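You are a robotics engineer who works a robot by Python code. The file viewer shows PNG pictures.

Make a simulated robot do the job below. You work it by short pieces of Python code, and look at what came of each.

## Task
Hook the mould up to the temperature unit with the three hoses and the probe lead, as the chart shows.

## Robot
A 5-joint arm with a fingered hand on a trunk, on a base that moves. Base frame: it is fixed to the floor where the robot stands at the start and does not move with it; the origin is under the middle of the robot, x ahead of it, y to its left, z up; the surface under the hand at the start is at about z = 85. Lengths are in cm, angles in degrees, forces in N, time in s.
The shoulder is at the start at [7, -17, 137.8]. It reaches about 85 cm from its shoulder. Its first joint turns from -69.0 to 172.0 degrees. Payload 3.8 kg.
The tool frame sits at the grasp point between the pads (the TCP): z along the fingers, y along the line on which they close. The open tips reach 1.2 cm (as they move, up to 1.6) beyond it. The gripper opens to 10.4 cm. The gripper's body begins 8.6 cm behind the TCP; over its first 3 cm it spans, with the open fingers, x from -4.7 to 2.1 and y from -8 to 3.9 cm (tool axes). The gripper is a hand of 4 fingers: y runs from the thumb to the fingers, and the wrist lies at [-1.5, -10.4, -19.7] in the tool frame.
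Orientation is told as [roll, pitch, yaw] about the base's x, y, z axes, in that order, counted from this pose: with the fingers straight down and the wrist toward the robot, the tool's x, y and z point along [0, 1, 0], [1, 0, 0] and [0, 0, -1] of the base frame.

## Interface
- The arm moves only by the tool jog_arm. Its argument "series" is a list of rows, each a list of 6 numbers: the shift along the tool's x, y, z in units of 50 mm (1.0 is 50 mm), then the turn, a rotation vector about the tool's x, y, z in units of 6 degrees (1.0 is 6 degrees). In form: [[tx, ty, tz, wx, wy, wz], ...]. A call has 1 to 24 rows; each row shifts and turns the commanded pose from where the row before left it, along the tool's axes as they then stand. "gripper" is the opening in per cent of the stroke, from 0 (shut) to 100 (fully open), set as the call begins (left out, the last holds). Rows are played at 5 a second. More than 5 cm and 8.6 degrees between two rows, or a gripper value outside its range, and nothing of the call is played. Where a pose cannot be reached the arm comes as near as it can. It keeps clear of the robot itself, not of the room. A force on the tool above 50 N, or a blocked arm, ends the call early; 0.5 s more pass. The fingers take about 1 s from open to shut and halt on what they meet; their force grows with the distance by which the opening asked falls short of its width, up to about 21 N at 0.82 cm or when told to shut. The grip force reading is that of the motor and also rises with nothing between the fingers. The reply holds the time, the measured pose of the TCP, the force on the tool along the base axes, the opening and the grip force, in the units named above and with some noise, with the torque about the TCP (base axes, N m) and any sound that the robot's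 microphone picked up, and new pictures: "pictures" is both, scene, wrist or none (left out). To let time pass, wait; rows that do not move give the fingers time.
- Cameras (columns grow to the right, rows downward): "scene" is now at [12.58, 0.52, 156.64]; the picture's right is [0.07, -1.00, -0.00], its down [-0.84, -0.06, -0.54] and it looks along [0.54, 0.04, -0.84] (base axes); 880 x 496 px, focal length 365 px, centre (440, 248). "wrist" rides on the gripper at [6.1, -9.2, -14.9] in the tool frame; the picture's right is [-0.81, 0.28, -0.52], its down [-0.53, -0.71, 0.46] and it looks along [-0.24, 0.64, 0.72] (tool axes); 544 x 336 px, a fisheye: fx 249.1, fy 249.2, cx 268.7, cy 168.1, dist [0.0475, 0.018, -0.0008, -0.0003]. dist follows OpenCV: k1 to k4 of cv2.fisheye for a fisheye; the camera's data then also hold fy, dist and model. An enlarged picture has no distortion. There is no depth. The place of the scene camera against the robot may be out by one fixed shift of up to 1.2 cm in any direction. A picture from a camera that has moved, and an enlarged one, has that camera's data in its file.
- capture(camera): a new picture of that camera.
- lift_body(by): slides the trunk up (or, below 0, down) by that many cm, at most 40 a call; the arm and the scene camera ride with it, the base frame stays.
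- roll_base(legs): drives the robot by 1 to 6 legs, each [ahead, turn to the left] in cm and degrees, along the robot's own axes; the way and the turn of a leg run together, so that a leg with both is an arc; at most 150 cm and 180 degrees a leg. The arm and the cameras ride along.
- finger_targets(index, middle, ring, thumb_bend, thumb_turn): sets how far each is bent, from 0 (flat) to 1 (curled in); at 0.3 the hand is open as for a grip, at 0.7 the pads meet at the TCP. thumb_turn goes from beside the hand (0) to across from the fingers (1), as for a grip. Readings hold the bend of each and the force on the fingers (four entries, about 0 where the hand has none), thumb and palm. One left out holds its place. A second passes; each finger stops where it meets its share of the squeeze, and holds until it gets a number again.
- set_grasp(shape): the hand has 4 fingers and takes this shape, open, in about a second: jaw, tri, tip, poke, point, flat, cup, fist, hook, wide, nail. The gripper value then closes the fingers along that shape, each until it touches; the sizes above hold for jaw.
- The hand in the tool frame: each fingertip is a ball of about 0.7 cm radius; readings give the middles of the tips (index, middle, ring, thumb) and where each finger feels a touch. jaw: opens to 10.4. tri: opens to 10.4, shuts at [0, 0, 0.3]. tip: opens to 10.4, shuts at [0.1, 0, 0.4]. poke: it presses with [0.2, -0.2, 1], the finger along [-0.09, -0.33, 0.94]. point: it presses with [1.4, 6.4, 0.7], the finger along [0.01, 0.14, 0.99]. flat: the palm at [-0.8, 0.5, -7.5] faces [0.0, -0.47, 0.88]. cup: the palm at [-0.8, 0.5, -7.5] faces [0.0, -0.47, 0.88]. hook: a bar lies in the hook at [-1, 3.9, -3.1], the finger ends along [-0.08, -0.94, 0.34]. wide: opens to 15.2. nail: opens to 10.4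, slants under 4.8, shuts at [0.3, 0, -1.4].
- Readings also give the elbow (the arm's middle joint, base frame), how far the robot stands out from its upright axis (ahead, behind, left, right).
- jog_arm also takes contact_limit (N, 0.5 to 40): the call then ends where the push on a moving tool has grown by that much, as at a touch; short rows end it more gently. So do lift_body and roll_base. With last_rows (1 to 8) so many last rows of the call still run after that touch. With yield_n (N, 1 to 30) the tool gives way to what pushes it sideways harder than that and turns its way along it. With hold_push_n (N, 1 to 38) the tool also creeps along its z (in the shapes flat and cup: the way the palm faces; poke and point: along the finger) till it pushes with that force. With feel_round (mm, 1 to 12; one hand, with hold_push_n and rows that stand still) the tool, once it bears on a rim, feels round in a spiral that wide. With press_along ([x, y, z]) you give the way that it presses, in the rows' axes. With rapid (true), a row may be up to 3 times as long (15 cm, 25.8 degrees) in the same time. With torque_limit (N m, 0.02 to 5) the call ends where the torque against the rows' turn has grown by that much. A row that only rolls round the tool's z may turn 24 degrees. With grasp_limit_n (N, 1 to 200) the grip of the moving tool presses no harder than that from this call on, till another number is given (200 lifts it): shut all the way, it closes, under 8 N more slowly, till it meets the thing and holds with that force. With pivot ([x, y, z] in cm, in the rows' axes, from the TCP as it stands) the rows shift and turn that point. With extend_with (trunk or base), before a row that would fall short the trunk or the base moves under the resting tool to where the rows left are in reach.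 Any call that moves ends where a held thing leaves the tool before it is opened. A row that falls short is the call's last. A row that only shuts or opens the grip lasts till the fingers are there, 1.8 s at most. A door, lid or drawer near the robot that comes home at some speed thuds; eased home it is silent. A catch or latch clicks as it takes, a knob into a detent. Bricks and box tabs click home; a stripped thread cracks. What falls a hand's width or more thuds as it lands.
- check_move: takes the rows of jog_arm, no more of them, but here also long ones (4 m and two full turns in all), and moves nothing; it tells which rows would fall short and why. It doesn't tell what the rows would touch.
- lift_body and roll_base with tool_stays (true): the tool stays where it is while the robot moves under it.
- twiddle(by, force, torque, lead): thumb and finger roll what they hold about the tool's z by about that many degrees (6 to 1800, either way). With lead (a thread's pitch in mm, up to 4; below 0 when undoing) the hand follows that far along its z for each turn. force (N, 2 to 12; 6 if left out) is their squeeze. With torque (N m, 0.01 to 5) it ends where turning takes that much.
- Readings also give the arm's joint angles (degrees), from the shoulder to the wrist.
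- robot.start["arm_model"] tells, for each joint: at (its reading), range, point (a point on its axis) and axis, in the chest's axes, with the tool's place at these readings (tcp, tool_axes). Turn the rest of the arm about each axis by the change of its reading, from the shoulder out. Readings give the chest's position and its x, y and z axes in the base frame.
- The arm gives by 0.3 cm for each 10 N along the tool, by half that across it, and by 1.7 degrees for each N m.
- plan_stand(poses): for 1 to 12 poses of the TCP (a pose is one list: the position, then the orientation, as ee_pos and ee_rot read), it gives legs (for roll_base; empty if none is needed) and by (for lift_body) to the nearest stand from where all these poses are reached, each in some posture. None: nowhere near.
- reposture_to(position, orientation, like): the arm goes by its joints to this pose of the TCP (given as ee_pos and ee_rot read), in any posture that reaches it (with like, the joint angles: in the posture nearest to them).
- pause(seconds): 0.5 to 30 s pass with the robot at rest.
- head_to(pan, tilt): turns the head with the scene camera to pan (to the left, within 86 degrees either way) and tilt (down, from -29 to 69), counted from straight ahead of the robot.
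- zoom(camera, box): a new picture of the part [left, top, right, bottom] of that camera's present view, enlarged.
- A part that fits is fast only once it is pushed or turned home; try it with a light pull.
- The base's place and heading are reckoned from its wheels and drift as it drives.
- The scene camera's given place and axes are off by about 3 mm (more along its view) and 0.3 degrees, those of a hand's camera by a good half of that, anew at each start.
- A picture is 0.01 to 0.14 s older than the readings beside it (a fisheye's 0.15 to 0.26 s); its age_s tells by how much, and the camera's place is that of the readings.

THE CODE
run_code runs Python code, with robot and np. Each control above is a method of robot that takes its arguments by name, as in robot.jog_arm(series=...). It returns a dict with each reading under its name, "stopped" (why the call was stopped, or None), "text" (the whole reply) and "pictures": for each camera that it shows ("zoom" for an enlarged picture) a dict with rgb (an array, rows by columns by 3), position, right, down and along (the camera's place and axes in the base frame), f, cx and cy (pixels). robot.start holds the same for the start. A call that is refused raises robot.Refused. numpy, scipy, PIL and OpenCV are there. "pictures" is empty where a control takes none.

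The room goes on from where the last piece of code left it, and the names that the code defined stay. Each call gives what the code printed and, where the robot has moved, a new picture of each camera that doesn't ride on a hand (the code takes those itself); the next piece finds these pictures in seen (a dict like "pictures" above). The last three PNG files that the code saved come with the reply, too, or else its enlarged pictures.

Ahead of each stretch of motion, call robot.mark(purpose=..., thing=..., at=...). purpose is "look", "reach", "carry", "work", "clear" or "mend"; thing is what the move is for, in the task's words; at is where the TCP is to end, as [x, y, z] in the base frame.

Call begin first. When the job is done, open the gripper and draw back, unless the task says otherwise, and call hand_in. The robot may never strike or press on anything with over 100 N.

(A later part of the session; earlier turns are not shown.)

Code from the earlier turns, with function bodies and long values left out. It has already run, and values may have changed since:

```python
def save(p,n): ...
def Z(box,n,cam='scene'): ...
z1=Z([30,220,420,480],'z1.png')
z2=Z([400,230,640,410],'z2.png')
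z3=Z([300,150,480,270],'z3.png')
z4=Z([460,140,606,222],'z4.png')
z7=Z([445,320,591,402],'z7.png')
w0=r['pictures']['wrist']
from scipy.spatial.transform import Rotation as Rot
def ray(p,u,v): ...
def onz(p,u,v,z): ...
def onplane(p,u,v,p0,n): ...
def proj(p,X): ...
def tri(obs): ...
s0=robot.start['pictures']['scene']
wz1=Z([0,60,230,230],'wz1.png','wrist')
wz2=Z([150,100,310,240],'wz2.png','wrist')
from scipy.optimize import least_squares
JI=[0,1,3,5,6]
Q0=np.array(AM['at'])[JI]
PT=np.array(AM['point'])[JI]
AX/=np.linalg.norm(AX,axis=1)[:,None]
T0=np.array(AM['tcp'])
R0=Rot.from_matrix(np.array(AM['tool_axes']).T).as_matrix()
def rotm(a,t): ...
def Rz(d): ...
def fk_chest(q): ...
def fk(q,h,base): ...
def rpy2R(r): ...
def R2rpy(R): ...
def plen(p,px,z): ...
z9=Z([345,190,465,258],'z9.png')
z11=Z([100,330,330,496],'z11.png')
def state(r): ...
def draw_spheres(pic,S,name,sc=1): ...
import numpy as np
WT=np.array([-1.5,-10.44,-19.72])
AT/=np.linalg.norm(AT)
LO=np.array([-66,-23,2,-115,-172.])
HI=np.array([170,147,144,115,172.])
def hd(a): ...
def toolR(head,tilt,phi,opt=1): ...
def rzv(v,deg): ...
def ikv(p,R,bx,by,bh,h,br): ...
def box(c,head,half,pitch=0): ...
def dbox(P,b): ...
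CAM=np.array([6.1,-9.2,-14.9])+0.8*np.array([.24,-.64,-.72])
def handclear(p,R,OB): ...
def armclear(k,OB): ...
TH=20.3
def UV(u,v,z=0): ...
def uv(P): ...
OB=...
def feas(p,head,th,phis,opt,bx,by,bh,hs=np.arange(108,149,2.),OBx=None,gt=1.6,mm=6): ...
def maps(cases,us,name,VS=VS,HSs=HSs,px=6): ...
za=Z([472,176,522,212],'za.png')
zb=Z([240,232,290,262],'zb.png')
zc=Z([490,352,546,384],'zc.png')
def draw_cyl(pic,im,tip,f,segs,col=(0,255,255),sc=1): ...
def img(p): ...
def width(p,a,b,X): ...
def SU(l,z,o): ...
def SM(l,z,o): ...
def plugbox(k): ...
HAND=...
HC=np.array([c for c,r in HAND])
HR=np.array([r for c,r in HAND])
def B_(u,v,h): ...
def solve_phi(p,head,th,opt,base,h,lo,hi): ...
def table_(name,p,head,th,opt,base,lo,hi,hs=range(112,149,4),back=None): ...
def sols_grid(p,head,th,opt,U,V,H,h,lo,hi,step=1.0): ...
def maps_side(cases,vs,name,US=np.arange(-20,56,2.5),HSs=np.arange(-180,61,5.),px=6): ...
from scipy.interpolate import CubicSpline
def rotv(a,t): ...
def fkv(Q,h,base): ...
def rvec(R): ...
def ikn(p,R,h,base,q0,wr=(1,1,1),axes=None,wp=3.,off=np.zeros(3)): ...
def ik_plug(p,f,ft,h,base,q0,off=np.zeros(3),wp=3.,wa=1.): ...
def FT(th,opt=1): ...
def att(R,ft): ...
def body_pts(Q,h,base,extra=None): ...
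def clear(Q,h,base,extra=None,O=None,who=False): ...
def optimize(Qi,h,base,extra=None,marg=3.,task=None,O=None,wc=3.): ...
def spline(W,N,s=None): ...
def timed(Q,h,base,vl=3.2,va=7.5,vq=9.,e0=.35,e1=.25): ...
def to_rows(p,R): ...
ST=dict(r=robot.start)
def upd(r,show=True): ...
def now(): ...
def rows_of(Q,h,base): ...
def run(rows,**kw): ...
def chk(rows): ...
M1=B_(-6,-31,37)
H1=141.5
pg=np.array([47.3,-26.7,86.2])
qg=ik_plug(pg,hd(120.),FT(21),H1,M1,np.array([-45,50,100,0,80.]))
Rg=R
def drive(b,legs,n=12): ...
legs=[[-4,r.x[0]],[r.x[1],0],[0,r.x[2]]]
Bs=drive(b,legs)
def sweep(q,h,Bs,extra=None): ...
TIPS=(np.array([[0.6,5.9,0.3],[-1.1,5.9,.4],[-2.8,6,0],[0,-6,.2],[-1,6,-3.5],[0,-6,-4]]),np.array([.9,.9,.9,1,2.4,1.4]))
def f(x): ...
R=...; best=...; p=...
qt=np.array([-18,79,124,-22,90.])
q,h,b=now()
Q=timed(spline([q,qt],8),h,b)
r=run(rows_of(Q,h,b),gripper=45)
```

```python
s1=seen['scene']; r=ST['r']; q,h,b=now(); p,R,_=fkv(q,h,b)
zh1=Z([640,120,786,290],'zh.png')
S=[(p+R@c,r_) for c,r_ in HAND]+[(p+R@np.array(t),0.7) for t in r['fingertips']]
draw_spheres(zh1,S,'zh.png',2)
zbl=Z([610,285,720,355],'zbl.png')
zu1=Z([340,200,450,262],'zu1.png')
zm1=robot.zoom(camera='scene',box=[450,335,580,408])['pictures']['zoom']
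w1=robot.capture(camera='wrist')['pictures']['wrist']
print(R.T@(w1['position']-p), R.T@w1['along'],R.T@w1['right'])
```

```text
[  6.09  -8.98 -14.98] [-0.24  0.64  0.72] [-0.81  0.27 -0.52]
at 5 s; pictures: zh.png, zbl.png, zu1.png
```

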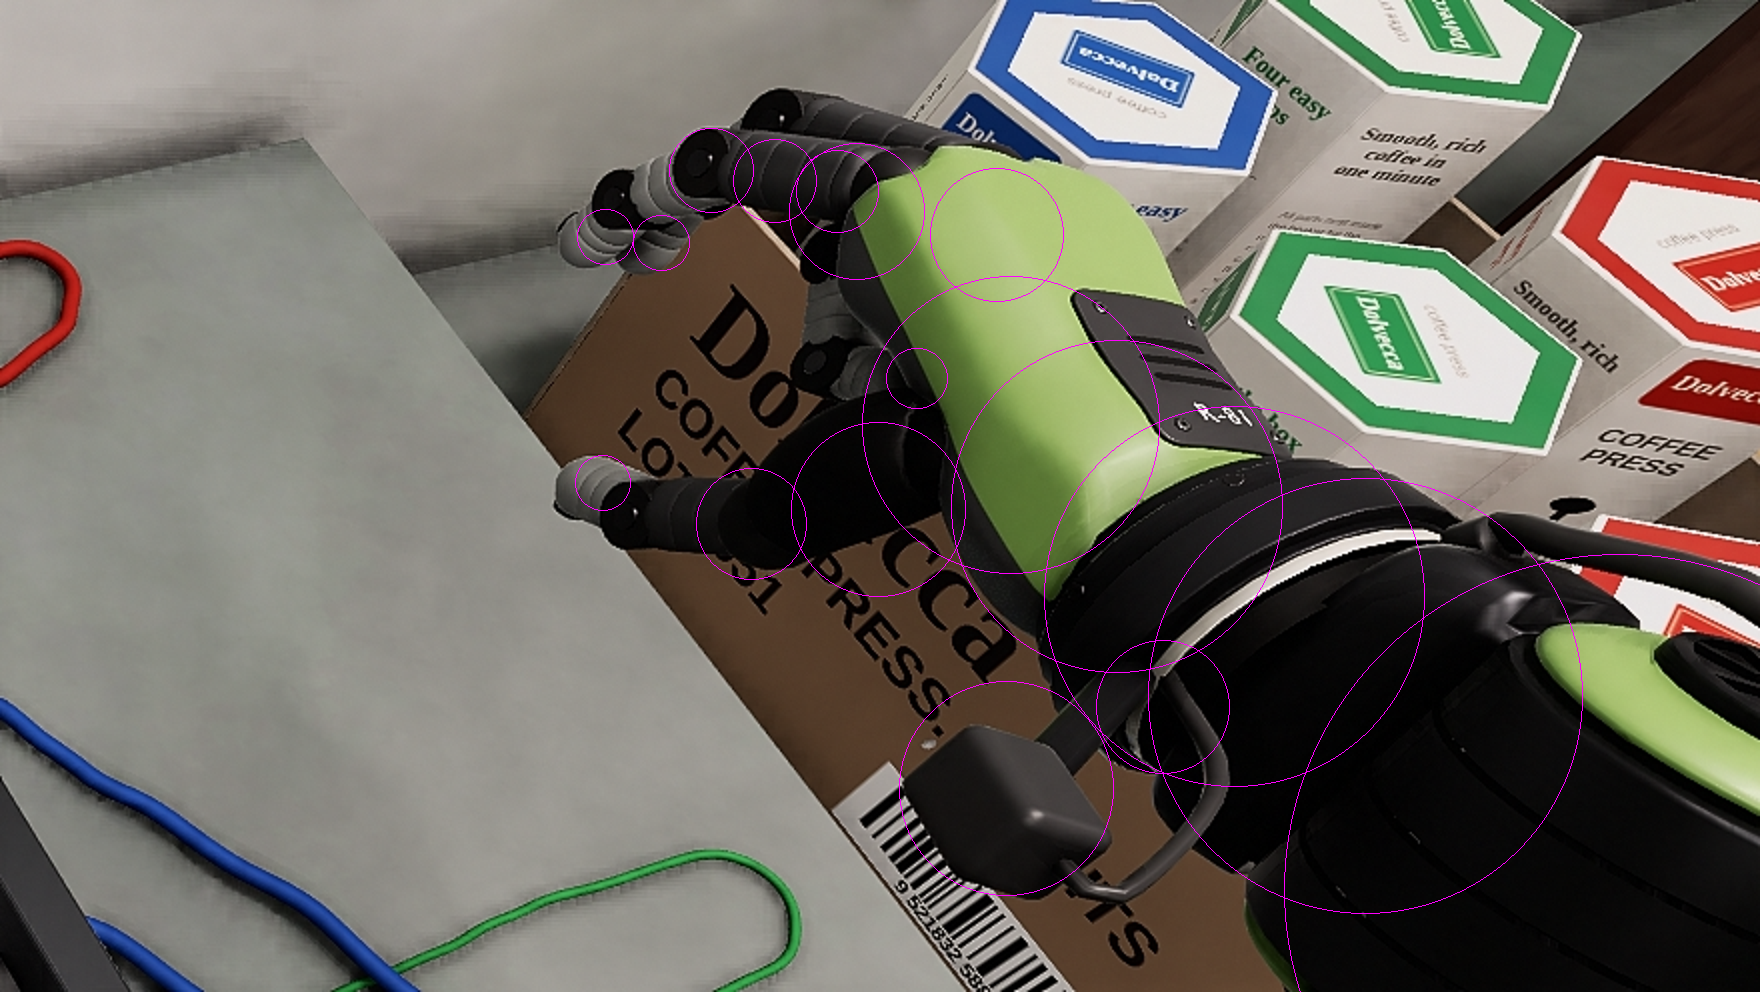

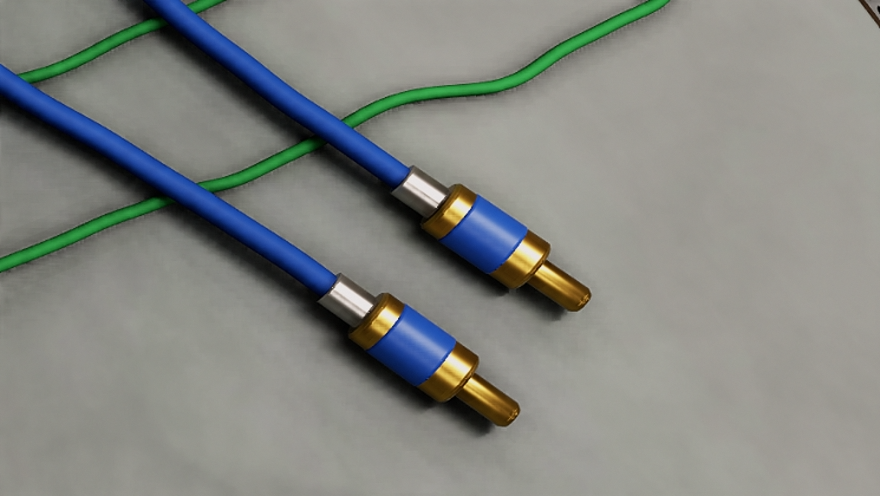

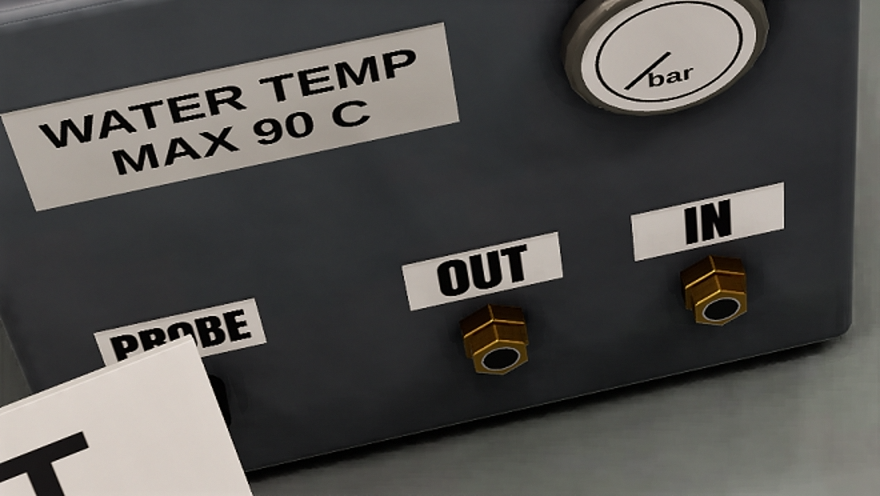

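```python
q,h,b=now(); print(sweep(q,h,Bs,TIPS).min())
upd(robot.head_to(pan=-35,tilt=55))
r=upd(robot.roll_base(legs=[[float(a),float(c)] for a,c in legs])); print(r['robot x, y, heading'],M1)
```

```text
4.417180857605437
t 6.0 stop None pos [52.12, -30.58, 120.42] rot [17.3, -36.0, -2.2] F [-0.2, 0.5, 1.3] gap 4.65 gf 0.0 q [-17.9  78.8 124.2 -22.3  89.8] base [-0.   -0.05  0.  ] h 141.57
t 14.7 stop None pos [59.17, -0.68, 120.41] rot [17.3, -36.0, 57.7] F [-0.7, 0.7, 1.1] gap 4.65 gf 0.1 q [-17.9  78.9 124.1 -22.2  89.9] base [  6.55 -30.31  59.84] h 141.54
[6.51, -30.35, 59.8] [  5.13 -31.16  57.3 ]
at 15 s; pictures: scene
```

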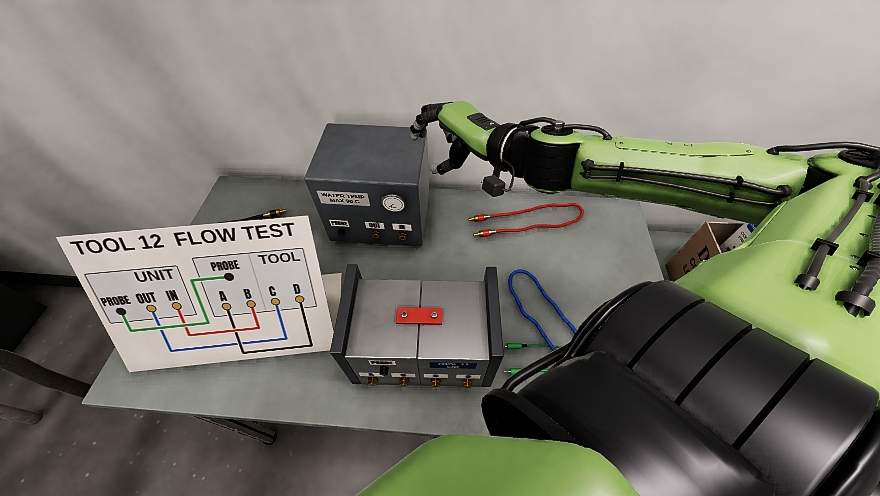

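```python
s2=seen['scene']; print({k:v for k,v in s2.items() if k!='rgb'})
zu2=Z([300,175,430,255],'a.png')
zm2=Z([320,255,560,400],'b.png')
zg2=Z([490,330,570,385],'c.png')
```

```text
{'position': array([ 16.36, -22.75, 160.82]), 'right': array([ 0.42, -0.91,  0.  ]), 'down': array([-0.74, -0.34, -0.57]), 'along': array([ 0.52,  0.24, -0.82]), 'f': 365.0, 'cx': 440.0, 'cy': 248.0, 'age_s': 0.042}
at 15 s; pictures: a.png, b.png, c.png
```

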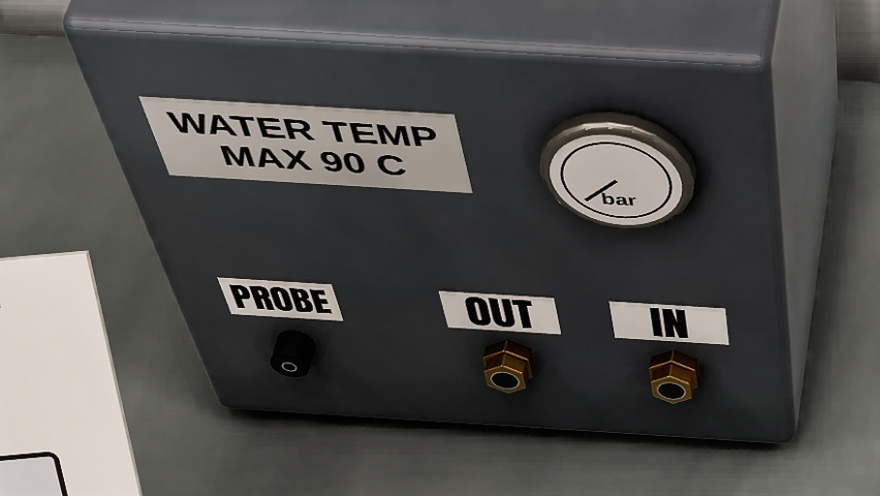

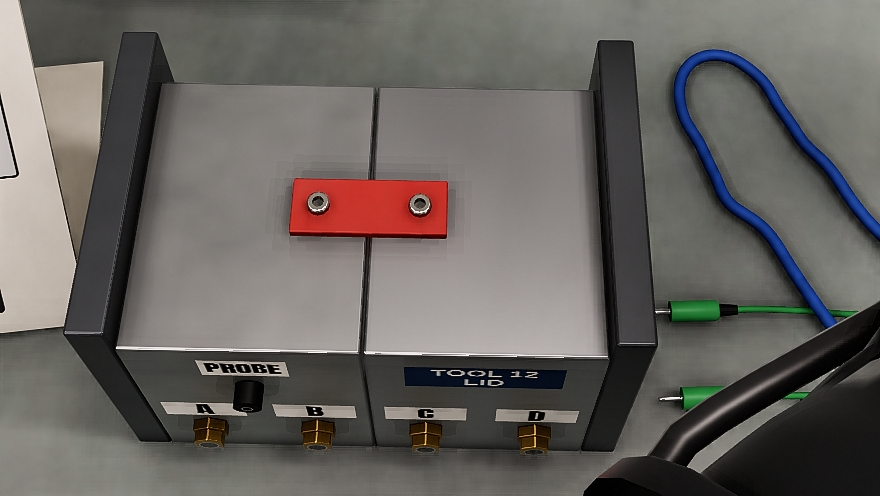

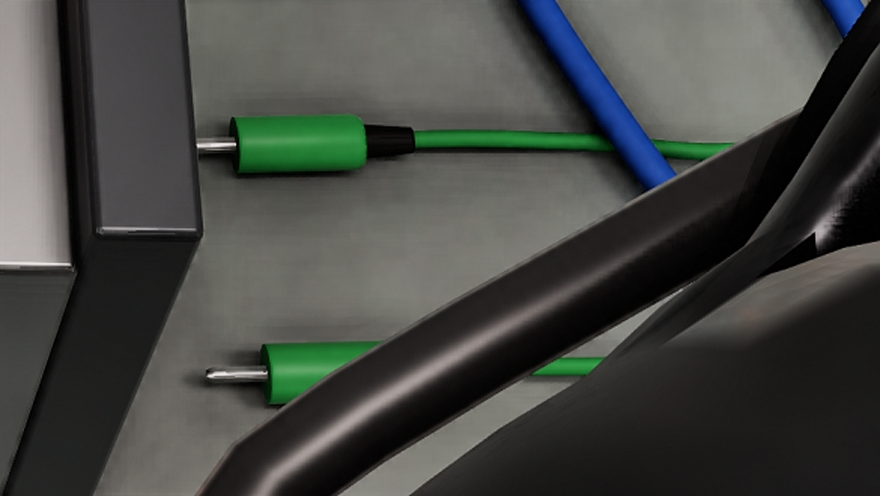

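```python
zc2=Z([270,200,400,365],'a.png')
zl2=Z([0,200,300,470],'b.png')
w2=robot.capture(camera='wrist')['pictures']['wrist']; img(w2).resize((1088,672)).save('c.png')
```

```text
at 15 s; pictures: a.png, b.png, c.png
```

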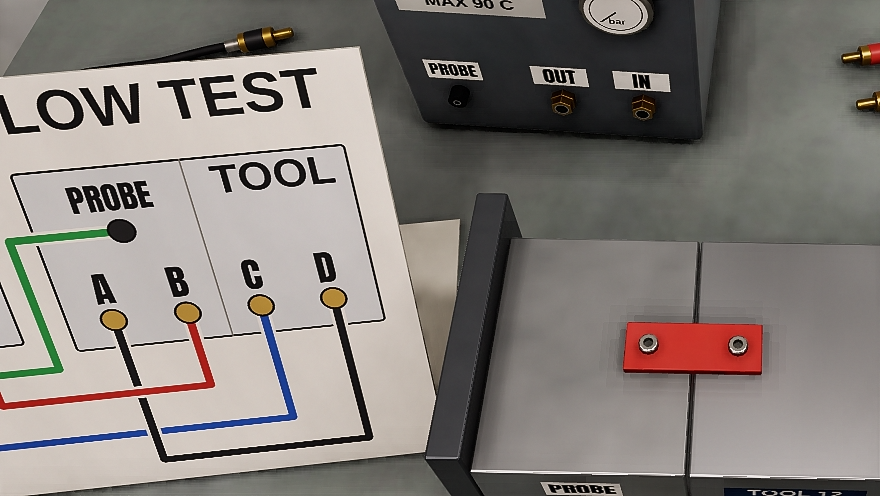

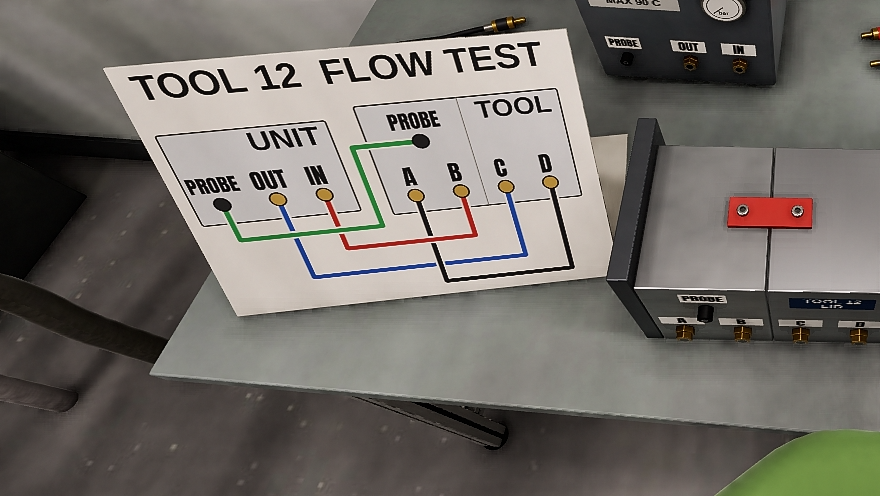

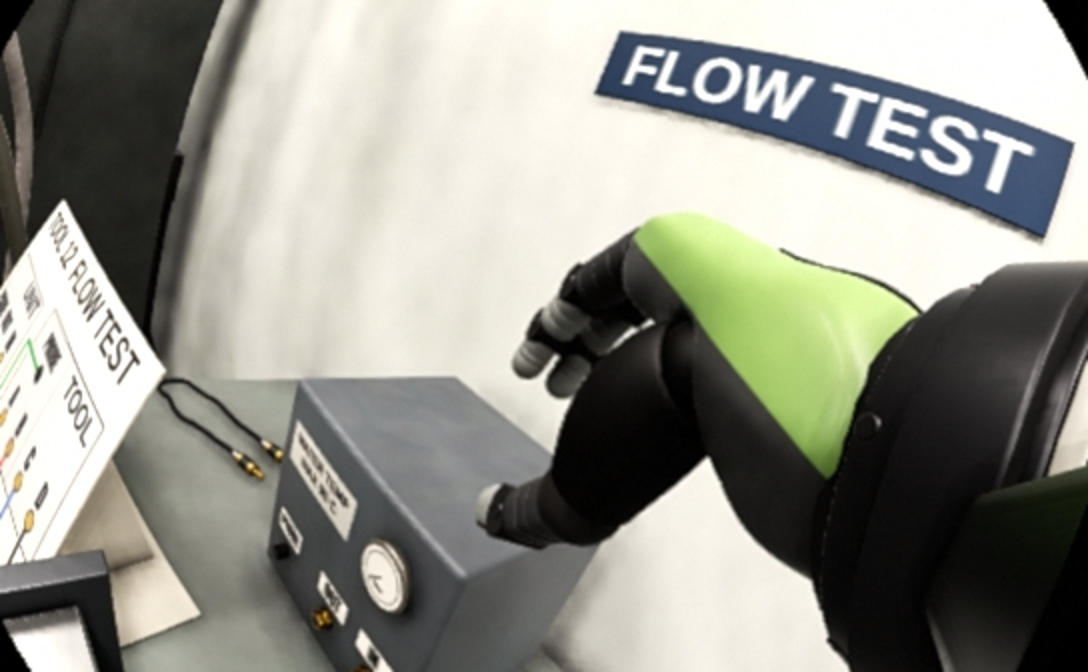

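```python
obs={
 'mFL':[(z2,261,372),(zm2,117,348)],'mFR':[(z2,645,240),(zm2,607,357),(wz1,398,216)],'mBL':[(z2,187,143),(zm2,161,84)],'mBR':[(z2,530,42),(zm2,593,92)],
 'boltL':[(z2,370,196),(zm2,317,202)],'boltR':[(z2,451,171),(zm2,420,204)],
 'OUT':[(z9,411,329),(zu1,501,359),(zu2,505,380)],'IN':[(z9,620,284),(zu1,721,309),(zu2,672,391)],
 'wtTL':[(z3,214,212),(zu1,1,114),(zu2,139,97)],'wtBR':[(z9,371,97),(zu1,459,122),(zu2,472,193)],
 'inTR':[(z9,680,160),(zu1,783,182),(zu2,726,308)],'chTR':[(z1,688,16),(zu1,192,335),(zu2,89,251)],
 'chBL':[(z11,330,440),(zl2,239,316)],'chTL':[(z1,82,243),(zl2,104,68)],
 'C':[(zc,671,181),(zm2,425,450),(wz1,166,337)],'D':[(z7,705,201),(zm2,534,453),(wz1,315,357)],'B':[(zc,203,348),(zm2,318,447)],'MP':[(zc,34,273),(zm2,247,409)]}
for n,o in obs.items():
    X,res=tri(o); print(n,X,res)
print('plane check',onz(z2,261,372,101.2),onz(zm2,117,348,101.2),onz(z2,530,42,101.2),onz(zm2,593,92,101.2),onz(z11,330,440,85),onz(zl2,239,316,85))
print('green',onz(zg2,235,145,85.65),onz(zg2,366,143,85.65),onz(zg2,206,375,85.65),onz(zg2,266,374,85.65))
```

```text
mFL [ 27.43  -0.57 101.73] [0.27 0.27]
mFR [ 36.97 -22.37 101.11] [0.47 0.6  0.24]
mBL [ 40.08   4.56 103.25] [0.25 0.25]
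mBR [ 48.97 -16.43 103.36] [0.43 0.43]
boltL [ 37.37  -6.24 103.58] [0.32 0.32]
boltR [ 39.35 -10.94 103.62] [0.37 0.37]
OUT [55.85 12.05 92.97] [0.15 0.11 0.26]
IN [58.    6.15 92.91] [0.2  0.11 0.31]
wtTL [ 53.41  22.42 105.99] [0.1  0.03 0.13]
wtBR [ 56.92  12.43 102.18] [0.17 0.08 0.25]
inTR [59.74  4.51 96.72] [0.19 0.13 0.33]
chTR [ 43.48  14.8  112.42] [0.21 0.08 0.24]
chBL [ 9.79 43.65 85.52] [0.05 0.05]
chTL [ 22.54  49.76 112.59] [0.12 0.12]
C [ 32.09 -14.8   89.15] [0.39 0.53 0.18]
D [ 34.45 -20.32  89.17] [0.4  0.54 0.19]
B [29.5  -9.26 90.43] [0.36 0.36]
MP [28.34 -6.52 97.37] [0.32 0.32]
plane check [ 27.29  -0.62 101.2 ] [ 27.8   -0.29 101.2 ] [ 49.92 -17.13 101.2 ] [ 50.71 -16.08 101.2 ] [ 9.82 43.98 85.  ] [ 9.69 44.1  85.  ]
green [ 47.08 -24.22  85.65] [ 48.42 -26.99  85.65] [ 41.74 -25.35  85.65] [ 42.33 -26.57  85.65]
at 15 s; pictures: none, as the robot has not moved
```

```python
wu2=Z([120,200,230,336],'a.png','wrist')
wc2=Z([0,150,150,336],'b.png','wrist')
wl2=Z([0,0,200,200],'c.png','wrist')
```

```text
at 15 s; pictures: a.png, b.png, c.png
```

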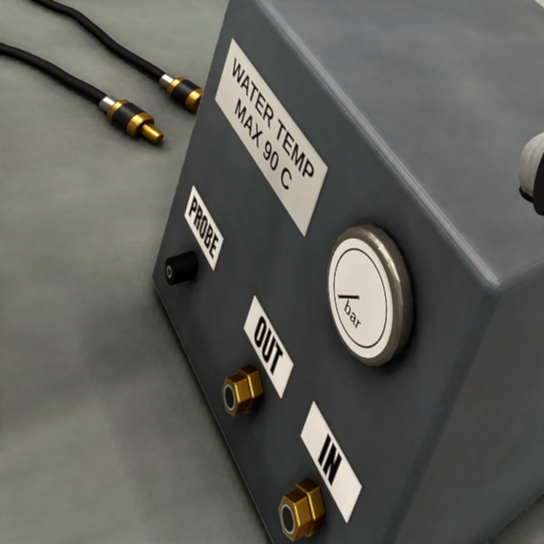

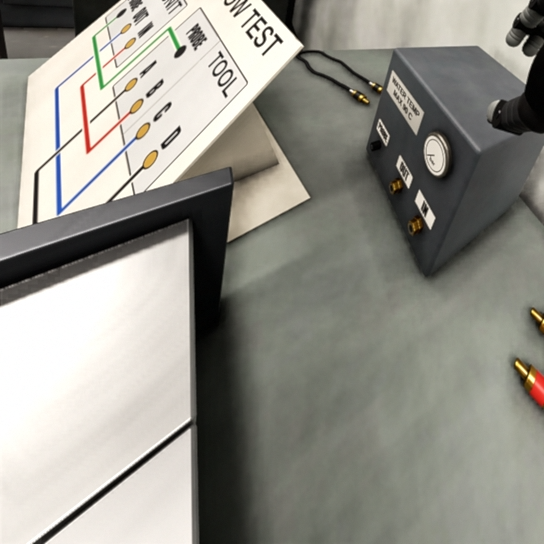

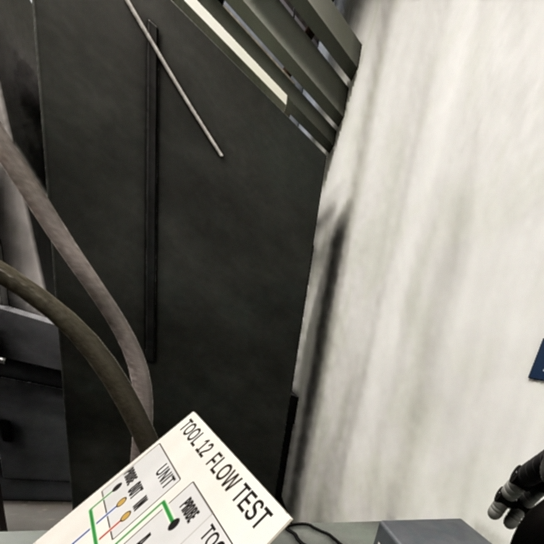

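```python
for p_ in (s0,z1,z2,z3,z7,z9,z11,zc,za,zb,z4,s1,zu1,zm1,zbl,zh1): p_['cam']='s'; p_['st']=0; p_['bh']=0.
for p_ in (w0,wz1,wz2): p_['cam']='w'; p_['st']=0; p_['Rt']=fkv(Q0,137.7,[0,0,0])[1]
q,h,b=now()
for p_ in (s2,zu2,zm2,zg2,zc2,zl2): p_['cam']='s'; p_['st']=1; p_['bh']=b[2]
for p_ in (w2,wu2,wc2,wl2): p_['cam']='w'; p_['st']=1; p_['Rt']=fkv(q,h,b)[1]
STB={0:np.zeros(3),1:b.copy()}
obs={
 'mFL':[(z2,261,372),(zm2,117,348)],'mFR':[(z2,645,240),(zm2,607,357),(wz1,398,216)],'mBL':[(z2,187,143),(zm2,161,84),(wc2,190,220)],'mBR':[(z2,530,42),(zm2,593,92)],
 'boltL':[(z2,370,196),(zm2,317,202)],'boltR':[(z2,451,171),(zm2,420,204)],
 'OUT':[(z9,411,329),(zu1,501,359),(zu2,505,380),(wu2,229,398)],'IN':[(z9,620,284),(zu1,721,309),(zu2,672,391),(wu2,287,521)],'UP':[(zu2,289,367),(wu2,169,271)],
 'wtTL':[(z3,214,212),(zu1,1,114),(zu2,139,97),(wu2,233,38)],'wtBR':[(z9,371,97),(zu1,459,122),(zu2,472,193),(wu2,304,236)],'wtTR':[(zu1,443,22),(zu2,455,114),(wu2,328,166)],'wtBL':[(zu1,36,211),(zu2,168,175),(wu2,216,96)],
 'inTR':[(z9,680,160),(zu1,783,182),(zu2,726,308),(wu2,361,486)],'inBR':[(z9,680,206),(zu1,784,229),(zu2,729,346),(wu2,347,522)],'prTL':[(zu1,94,333),(zu2,217,277),(wu2,193,185)],'prBR':[(zu1,266,344),(zu2,343,321),(wu2,214,270)],
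 'chTR':[(z1,688,16),(zu1,192,335),(zu2,89,251),(wc2,303,46)],'chBL':[(z11,330,440),(zl2,239,316)],'chTL':[(z1,82,243),(zl2,104,68),(wl2,193,411)],'foot':[(zc2,459,219),(wc2,310,197)],'plBL':[(z2,140,108),(zm2,123,33),(wc2,230,167)],
 'C':[(zc,671,181),(zm2,425,450),(wz1,166,337)],'D':[(z7,705,201),(zm2,534,453),(wz1,315,357)],'B':[(zc,203,348),(zm2,318,447)],'A':[(z7,156,394),(zm2,209,445)],'MP':[(zc,34,273),(zm2,247,409)],
 'g1f':[(zg2,235,145),(wz2,130,194)],'g1r':[(zg2,366,143),(wz2,207,210)],'g2t':[(zg2,206,375),(wz2,81,309)],'lidTR':[(z7,826,33),(zm2,568,371),(wz1,337,228)],'lidBR':[(z7,791,71),(zm2,562,389),(wz1,338,271)]}
def fix(pic,cal,dr):
    """picture with the camera offsets and the drive's drift taken out"""
    o=dict(pic); A=np.stack([pic['right'],pic['down'],pic['along']],1); A=Rot.from_matrix(A).as_matrix(); pos=np.array(pic['position'],float)
    if pic['cam']=='s':
        pos=pos+Rz(pic['bh'])@cal[0:3]; A=A@Rot.from_rotvec(np.radians(cal[3:6])).as_matrix()
    else:
        pos=pos+pic['Rt']@cal[6:9]; A=Rot.from_rotvec(pic['Rt']@np.radians(cal[9:12])).as_matrix()@A
    c=np.r_[STB[pic['st']][:2],0]; D=Rz(dr[2]); pos=D@(pos-c)+c+np.r_[dr[:2],0]; A=D@A
    o['position']=pos; o['right'],o['down'],o['along']=A.T; return o
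names=list(obs); X0=np.array([tri(obs[n])[0] for n in names])
def res(x):
    cal=x[:12]; dr={0:np.zeros(3),1:x[12:15]}; X=dict(zip(names,x[15:].reshape(-1,3))); r=[]; cache={}
    for n in names:
        for p_,u,v in obs[n]:
            if id(p_) not in cache: cache[id(p_)]=fix(p_,cal,dr[p_['st']])
            pp=cache[id(p_)]; r+=list((proj(pp,X[n])[0]-[u,v])/1.5)
    r+=list(cal/np.array([.6,.6,.6,.25,.25,.25,.13,.13,.13,.13,.13,.13]))+list(x[12:15]/2)
    for g_ in (['mFL','mFR','mBL','mBR'],['OUT','IN','UP'],['A','B','C','D'],['wtTL','wtTR'],['inTR','prTL'],['boltL','boltR'],['g1f','g1r','g2t']):
        z=np.array([X[k][2] for k in g_]); r+=list((z-z.mean())/.03)
    for a_,c_ in (('wtTL','wtBL'),('wtTR','wtBR'),('inTR','inBR'),('lidTR','lidBR')): r+=list((X[a_]-X[c_])[:2]/.03)
    r+=[(X['foot'][2]-.2-X['g1f'][2]+.65)/.15]
    return np.array(r)
sol=least_squares(res,np.r_[np.zeros(15),X0.ravel()],loss='soft_l1'); x=sol.x
print('cost',sol.cost,'scene',x[:6],'wrist',x[6:12],'drift',x[12:15])
cov=np.linalg.inv(sol.jac.T@sol.jac); print('sd',np.sqrt(np.diag(cov))[:15])
LM=dict(zip(names,x[15:].reshape(-1,3))); CAL=x[:12].copy(); DR={0:np.zeros(3),1:x[12:15].copy()}
for n in names: print(n,LM[n],[np.linalg.norm(proj(fix(p_,CAL,DR[p_['st']]),LM[n])[0]-[u,v]).round(1) for p_,u,v in obs[n]])
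```

```text
cost 17.4536878704655 scene [ 0.06 -0.28  0.11 -0.05 -0.07 -0.28] wrist [-0.01 -0.06 -0.    0.08 -0.15 -0.11] drift [-1.08 -0.21 -0.89]
sd [0.2  0.29 0.23 0.12 0.14 0.13 0.13 0.14 0.12 0.13 0.18 0.15 0.22 0.17 0.07]
mFL [ 27.3   -0.99 101.42] [np.float64(1.3), np.float64(1.1)]
mFR [ 36.62 -22.77 101.42] [np.float64(0.1), np.float64(1.8), np.float64(0.8)]
mBL [ 40.76   4.57 101.42] [np.float64(2.4), np.float64(2.9), np.float64(0.4)]
mBR [ 49.97 -17.11 101.42] [np.float64(2.7), np.float64(1.5)]
boltL [ 37.56  -6.65 102.65] [np.float64(0.1), np.float64(0.0)]
boltR [ 39.58 -11.44 102.65] [np.float64(0.4), np.float64(0.3)]
OUT [57.05 12.21 90.89] [np.float64(0.9), np.float64(0.5), np.float64(0.5), np.float64(0.8)]
IN [59.23  6.11 90.89] [np.float64(1.0), np.float64(0.7), np.float64(0.7), np.float64(2.0)]
UP [54.18 20.19 90.89] [np.float64(0.5), np.float64(0.8)]
wtTL [ 54.46  22.89 104.43] [np.float64(0.6), np.float64(0.6), np.float64(1.4), np.float64(0.8)]
wtBR [ 58.16  12.63 100.41] [np.float64(0.2), np.float64(0.1), np.float64(0.1), np.float64(0.5)]
wtTR [ 58.17  12.63 104.44] [np.float64(0.3), np.float64(1.1), np.float64(0.8)]
wtBL [ 54.45  22.9  100.48] [np.float64(0.4), np.float64(1.5), np.float64(2.3)]
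inTR [61.07  4.46 94.76] [np.float64(0.3), np.float64(0.3), np.float64(0.8), np.float64(0.8)]
inBR [61.07  4.46 92.52] [np.float64(0.5), np.float64(0.6), np.float64(0.8), np.float64(0.8)]
prTL [54.54 22.6  94.75] [np.float64(0.2), np.float64(0.2), np.float64(0.2)]
prBR [56.04 18.54 92.45] [np.float64(0.7), np.float64(0.2), np.float64(1.1)]
chTR [ 44.08  14.97 111.36] [np.float64(2.0), np.float64(0.7), np.float64(0.3), np.float64(1.0)]
chBL [ 9.61 43.84 84.62] [np.float64(0.3), np.float64(0.7)]
chTL [ 22.67  50.74 111.5 ] [np.float64(0.8), np.float64(1.0), np.float64(0.6)]
foot [47.42 17.02 85.32] [np.float64(0.1), np.float64(0.1)]
plBL [ 41.78   7.3  103.48] [np.float64(1.4), np.float64(0.6), np.float64(1.2)]
C [ 31.8  -15.27  89.5 ] [np.float64(0.3), np.float64(1.5), np.float64(0.9)]
D [ 34.14 -20.72  89.51] [np.float64(0.2), np.float64(0.6), np.float64(0.8)]
B [29.45 -9.77 89.5 ] [np.float64(0.2), np.float64(1.1)]
A [27.15 -4.16 89.5 ] [np.float64(0.4), np.float64(0.8)]
MP [28.28 -6.96 96.67] [np.float64(0.0), np.float64(0.1)]
g1f [ 46.36 -25.14  85.78] [np.float64(0.1), np.float64(0.2)]
g1r [ 47.68 -27.94  85.78] [np.float64(0.6), np.float64(1.5)]
g2t [ 40.99 -26.22  85.78] [np.float64(0.6), np.float64(1.3)]
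lidTR [ 35.62 -21.15 100.02] [np.float64(0.2), np.float64(0.8), np.float64(0.4)]
lidBR [ 35.62 -21.14  97.08] [np.float64(0.3), np.float64(0.5), np.float64(0.6)]
at 15 s; pictures: none, as the robot has not moved
```

```python
CUR=dict(st=1)
def wbase(b=None):
    b=now()[2] if b is None else b; st=CUR['st']; dr=DR[st]; c=STB[st][:2]
    return np.r_[Rz(dr[2])[:2,:2]@(b[:2]-c)+c+dr[:2],b[2]+dr[2]]
def cur():
    q,h,b=now(); return q,h,wbase(b)
def to_odo(P):
    st=CUR['st']; dr=DR[st]; c=np.r_[STB[st][:2],0]; return [float(x) for x in (Rz(-dr[2])@(np.array(P,float)-c-np.r_[dr[:2],0])+c).round(1)]
def F(pic): return fix(pic,CAL,DR[pic['st']])
def tag(p,cam):
    q,h,b=now(); p['cam']=cam[0]; p['st']=CUR['st']; p['bh']=b[2]; p['Rt']=fkv(q,h,b)[1]; p['q']=q.copy(); p['h']=h; p['b']=b.copy(); return p
def Z(box,n=None,cam='scene'):
    p=tag(robot.zoom(camera=cam,box=[int(x) for x in box])['pictures']['zoom'],cam)
    if n: save(p,n)
    return p
def C_(cam): return tag(robot.capture(camera=cam)['pictures'][cam],cam)
def Zat(X,half,n=None,cam='scene',full=None):
    full=full or C_(cam); u,v=proj(F(full),X)[0]; W_,H_=(880,496) if cam=='scene' else (544,336); hw=half*(1.77 if cam=='scene' else 1)
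    u=np.clip(u,hw,W_-hw); v=np.clip(v,half,H_-half)
    return Z([u-hw,v-half,u+hw,v+half],n,cam)
print('plates',[onz(F(zm2),u,v,103.4) for u,v in [(123,33),(157,33),(65,332),(104,333),(599,41),(633,42),(617,345),(657,345)]])
q,h,b=cur(); p,R,k=fkv(q,h,b); n=ikv(p,R,*b,h,q[1]>90)['n']
zw=Z([400,80,680,238]); im=img(zw).resize((1760,992))
draw_cyl(F(zw),im,k['W']+4.0*n,n,[(0,4.1),(8,4.1),(-1.8,1.0)],sc=2)
fa=(k['W']-k['El']); fa/=np.linalg.norm(fa); draw_cyl(F(zw),im,k['W'],fa,[(6,4.3),(12,4.3),(18,4.3)],sc=2,col=(255,0,255))
a=R@AT; draw_cyl(F(zw),im,k['W'],-a,[(5.5,3.3),(8,3.3)],sc=2,col=(255,255,0))
im.save('a.png'); print(n)
```

```text
plates [array([ 41.79,   7.36, 103.4 ]), array([ 42.55,   5.68, 103.4 ]), array([ 26.56,   0.85, 103.4 ]), array([ 27.27,  -0.84, 103.4 ]), array([ 51.97, -16.43, 103.4 ]), array([ 52.67, -18.14, 103.4 ]), array([ 36.61, -22.94, 103.4 ]), array([ 37.38, -24.64, 103.4 ])]
[-0.32 -0.16 -0.93]
at 15 s; pictures: a.png
```

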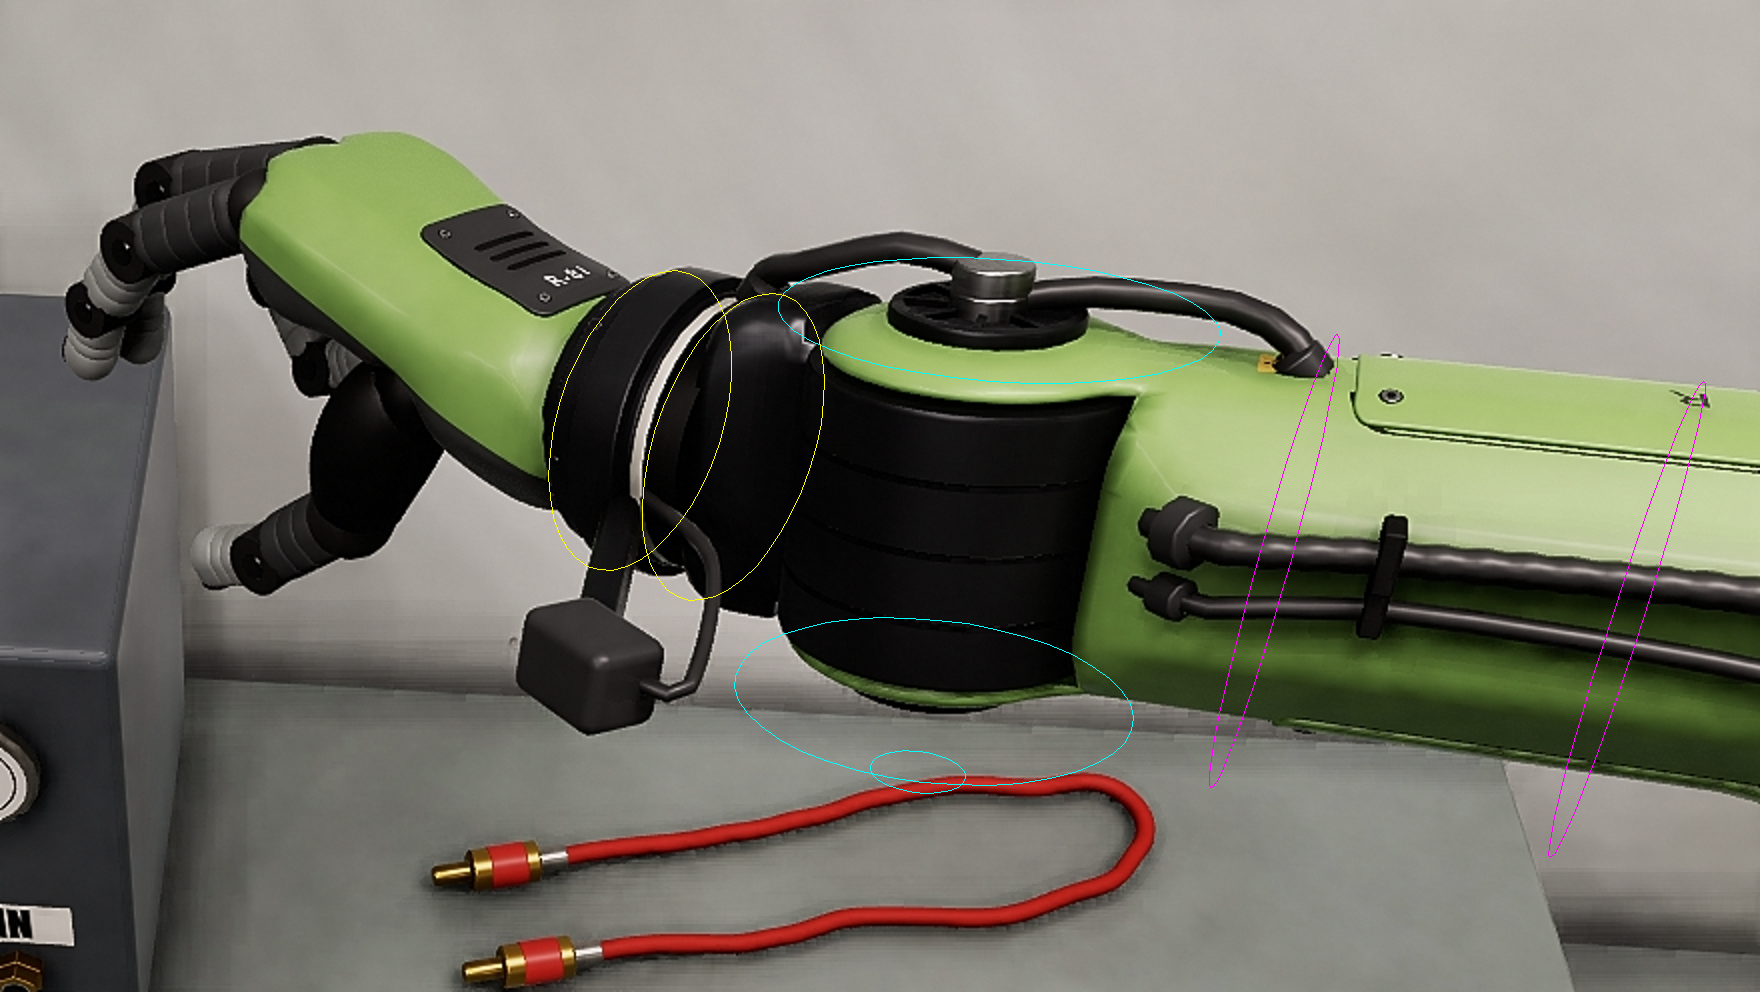

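```python
HAND=[(WT,4.8),(WT+AT*5,3.5),(WT+AT*8,3.5),(WT+AT*11,3.3),(WT+AT*14,3.1),(CAM,1.9),(np.array([3,-8,-15.5]),1.2),
      (np.array([0.8,2.6,-6.3]),1.5),(np.array([-3.2,2.6,-6.3]),1.5),(np.array([0.5,-4,-7.5]),1.9),(np.array([0,-4.0,-4]),1.3),(np.array([0.85,4.0,-2.3]),1.0),(np.array([-1.0,4.0,-2.3]),1.0),(np.array([-2.8,1.2,-2.6]),1.0)]
HC=np.array([c for c,r in HAND]); HR=np.array([r for c,r in HAND])
def body_pts(Q,h,base,extra=None):
    p,R,k=fkv(Q,h,base); C=HC if extra is None else np.vstack([HC,extra[0]]); r=HR if extra is None else np.r_[HR,extra[1]]
    P=p[...,None,:]+np.einsum('...ij,kj->...ki',R,C)
    A=np.stack([k['W']+(k['El']-k['W'])*t for t in (.2,.4,.6,.8,1)]+[k['El']+(k['Sh']-k['El'])*t for t in (.25,.5,.75)],-2)
    return np.concatenate([P,A],-2),np.r_[r,[4.2,4.3,4.4,4.8,6,5.5,5.5,5.5]],p,R
ZT=85.1; aM=23.0; aU=19.75; nM=hd(aM); lM=hd(aM+90); nU=hd(aU); lU=hd(aU+90)
SOCK=dict(A=(LM['A'],aM),B=(LM['B'],aM),C=(LM['C'],aM),D=(LM['D'],aM),MP=(LM['MP'],aM),IN=(LM['IN'],aU),OUT=(LM['OUT'],aU),UP=(LM['UP'],aU))
uc=LM['OUT']+1.2*nU+1.05*lU+9*nU; uc[2]=96.5
cm=(LM['chTL']+LM['chTR'])/2; cdir=LM['chTL']-LM['chTR']; ch=np.degrees(np.arctan2(cdir[1],cdir[0]))-90
OB=dict(table=box(UV(49.2,-17,ZT-2),TH,[32,61,2]),mould=box([38.66,-9.07,93.25],aM,[7.27,11.9,8.15]),strap=box([38.57,-9.05,102],aM,[1.6,4,.7]),
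 plateL=box([34.54,3.26,94.25],aM,[8.3,.95,9.15]),plateR=box([44.66,-20.54,94.25],aM,[8.3,.95,9.15]),unit=box(uc,aU,[9,12,11.5]),
 gauge=box(LM['IN']+1.2*lU+.6*nU+[0,0,12.2],aU,[.6,2.5,2.5]),
 chart=box(cm-15*(0.5*hd(ch)+[0,0,.866]),ch,[.3,21,15],30),foot=box(cm*[1,1,0]-5.5*hd(ch)+[0,0,ZT+.1],ch,[9.5,21,.2]),strut=box(cm*[1,1,0]-3*hd(ch)+[0,0,ZT+10],ch,[7,4,10]),
 wall=box(UV(90,0,100),TH,[7,300,100]),carton=box(UV(40,-97,97),TH,[21,19.5,14]))
print(ch,onplane(F(zu2),765,70,LM['wtTL'],nU),onplane(F(zu2),70,10,LM['wtTL'],nU),uc-9*nU-12*lU)
phis=np.arange(40,76,4.)
print('   ',phis)
for th in (14,16,18,20,22,24):
    p=LM['UP']-1.9*nU; R=toolR(aU,th,phis,1)
    print(th,np.minimum(handclear(p+0*R[:,0],R,OB),handclear(p-2*nU+0*R[:,0],R,OB)).round(1))
q,h,b=cur(); print(b,uv(b),b[2]-TH)
for th in (18,20):
    qu=ik_plug(LM['UP']-1.9*nU,nU,FT(th),h,b,np.array([28,-6,63,-71,127.])); p,R,_=fkv(qu,h,b); print(qu,att(R,FT(th)),clear(qu,h,b,who=True))
    qg=ik_plug(np.array([47.15,-26.8,86.4]),hd(115.2),FT(th),h,b,np.array([-45,50,100,0,80.])); p,R,_=fkv(qg,h,b); print(qg,att(R,FT(th)),clear(qg,h,b,who=True))
```

```text
30.909330876392772 [ 61.79   2.47 107.43] [ 54.06  24.01 108.34] [61.88  2.31 96.5 ]
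    [40. 44. 48. 52. 56. 60. 64. 68. 72.]
14 [-2.1 -0.8 -0.5 -0.9 -1.1 -1.2 -1.2 -1.4 -2.2]
16 [-2.5 -1.1 -0.1 -0.4 -0.6 -0.6 -0.6 -1.4 -1.8]
18 [-2.7 -1.3  0.   0.2  0.   0.  -0.3 -1.  -1.2]
20 [-2.9 -1.6 -0.2  0.7  0.6  0.6  0.  -0.5 -0.6]
22 [-3.  -1.7 -0.5  0.8  1.2  1.2  0.5  0.  -0. ]
24 [-3.3 -1.9 -0.7  0.6  1.1  0.9  0.5  0.3  0.4]
[  5.47 -30.52  58.95] [ -5.46 -30.52] 38.648914328419494
[ 33.18  -1.22  53.97 -67.57 142.47] [19.8  0.  52. ] {'table': (2.8, (12,)), 'strap': (5.9, (16,)), 'plateL': (4.1, (14,)), 'unit': (0.2, (5,)), 'gauge': (3.4, (5,)), 'chart': (1.8, (0,)), 'foot': (5.0, (13,))}
[-47.35  41.92 110.01 -28.4   80.17] [115.2   0.    4.2] {'table': (1.8, (13,)), 'mould': (5.4, (5,)), 'plateR': (3.0, (5,))}
[ 31.52  -1.31  55.95 -65.71 144.15] [19.8  0.  53.9] {'table': (2.6, (12,)), 'mould': (5.8, (14,)), 'strap': (5.4, (16,)), 'plateL': (3.7, (14,)), 'unit': (0.7, (5,)), 'gauge': (2.9, (5,)), 'chart': (2.1, (0,)), 'foot': (4.8, (12,))}
[-47.82  42.43 108.98 -25.44  81.93] [115.2   0.    4.2] {'table': (1.7, (13,)), 'mould': (5.9, (5,)), 'plateR': (3.6, (5,))}
at 15 s; pictures: none, as the robot has not moved
```

```python
TIPC=np.array([[0.85,1.35,0.4],[-0.85,1.35,0.39],[0.05,-1.35,0.32]])
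for hh in (141.5,144,146,148):
  for hdg in (110,115.2,120,125):
    qg=ik_plug(np.array([47.15,-26.8,86.4]),hd(hdg),FT(21),hh,b,np.array([-45,50,100,0,80.])); p,R,_=fkv(qg,hh,b); print(hh,qg,att(R,FT(21)),(p+TIPC@R.T)[:,2]-p[2])
  qu=ik_plug(LM['UP']-2.0*nU,nU,FT(21),hh,b,np.array([28,-6,63,-71,127.])); p,R,_=fkv(qu,hh,b); print('  UP',qu,att(R,FT(21)),clear(qu,hh,b,who=True))
```

```text
141.5 [-47.57  41.98 109.85 -28.67  86.79] [110.    0.    6.2] [-0.21 -0.81 -0.13]
141.5 [-48.08  42.75 108.53 -24.02  82.88] [115.2   0.    4.2] [-0.17 -0.77 -0.18]
141.5 [-48.47  43.37 107.11 -19.38  79.18] [120.    0.    2.1] [-0.12 -0.72 -0.23]
141.5 [-48.78  43.86 105.34 -14.07  75.18] [125.    0.   -0.4] [-0.06 -0.66 -0.29]
  UP [ 30.51  -1.42  57.27 -64.88 145.04] [19.8  0.  54.9] {'table': (2.5, (12,)), 'mould': (5.4, (14,)), 'strap': (5.0, (16,)), 'plateL': (3.4, (14,)), 'unit': (1.0, (5,)), 'gauge': (2.7, (5,)), 'chart': (2.2, (0,)), 'foot': (4.6, (12,))}
144 [-44.49  36.84 104.25 -25.09  81.06] [110.    0.    5.1] [-0.19 -0.78 -0.16]
144 [-44.93  37.36 102.79 -20.08  76.84] [115.2   0.    2.6] [-0.13 -0.73 -0.22]
144 [-45.25  37.75 101.14 -14.94  72.86] [120.   0.   0.] [-0.07 -0.67 -0.28]
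144 [-45.45  37.99  99.01  -8.89  68.55] [125.    0.   -3.1] [ 0.01 -0.59 -0.35]
  UP [ 31.74  -1.37  50.05 -58.94 145.04] [19.8  0.  54.9] {'table': (2.5, (12,)), 'mould': (6.0, (14,)), 'plateL': (3.5, (0,)), 'unit': (1.0, (5,)), 'gauge': (2.7, (5,)), 'chart': (2.2, (0,)), 'foot': (4.6, (12,))}
146 [-42.08  33.42  99.48 -22.    77.21] [110.    0.    4.3] [-0.17 -0.77 -0.18]
146 [-42.46  33.79  97.87 -16.68  72.79] [115.2   0.    1.5] [-0.1  -0.7  -0.25]
146 [-42.71  34.03  96.   -11.11  68.61] [120.    0.   -1.5] [-0.03 -0.63 -0.32]
146 [-42.79  34.09  93.49  -4.37  64.07] [125.    0.   -5.1] [ 0.05 -0.55 -0.4 ]
  UP [ 33.46  -1.33  42.85 -53.49 145.06] [19.8  0.  54.8] {'table': (2.6, (12,)), 'plateL': (3.6, (0,)), 'unit': (1.0, (5,)), 'gauge': (2.7, (5,)), 'chart': (2.2, (0,)), 'foot': (4.6, (12,))}
148 [-39.64  30.46  94.44 -18.73  73.85] [110.    0.    3.6] [-0.15 -0.75 -0.2 ]
148 [-39.95  30.71  92.64 -13.07  69.24] [115.2   0.    0.5] [-0.08 -0.68 -0.27]
148 [-40.1   30.82  90.49  -7.02  64.88] [120.    0.   -2.9] [-0.   -0.6  -0.35]
148 [-40.02  30.72  87.48   0.51  60.12] [125.   -0.   -7.1] [ 0.1  -0.5  -0.44]
  UP [ 36.39  -1.29  33.11 -46.74 145.09] [19.8  0.  54.7] {'table': (2.6, (12,)), 'plateL': (3.6, (0,)), 'unit': (1.0, (5,)), 'gauge': (2.7, (5,)), 'chart': (2.1, (0,)), 'foot': (4.6, (12,))}
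at 15 s; pictures: none, as the robot has not moved
```

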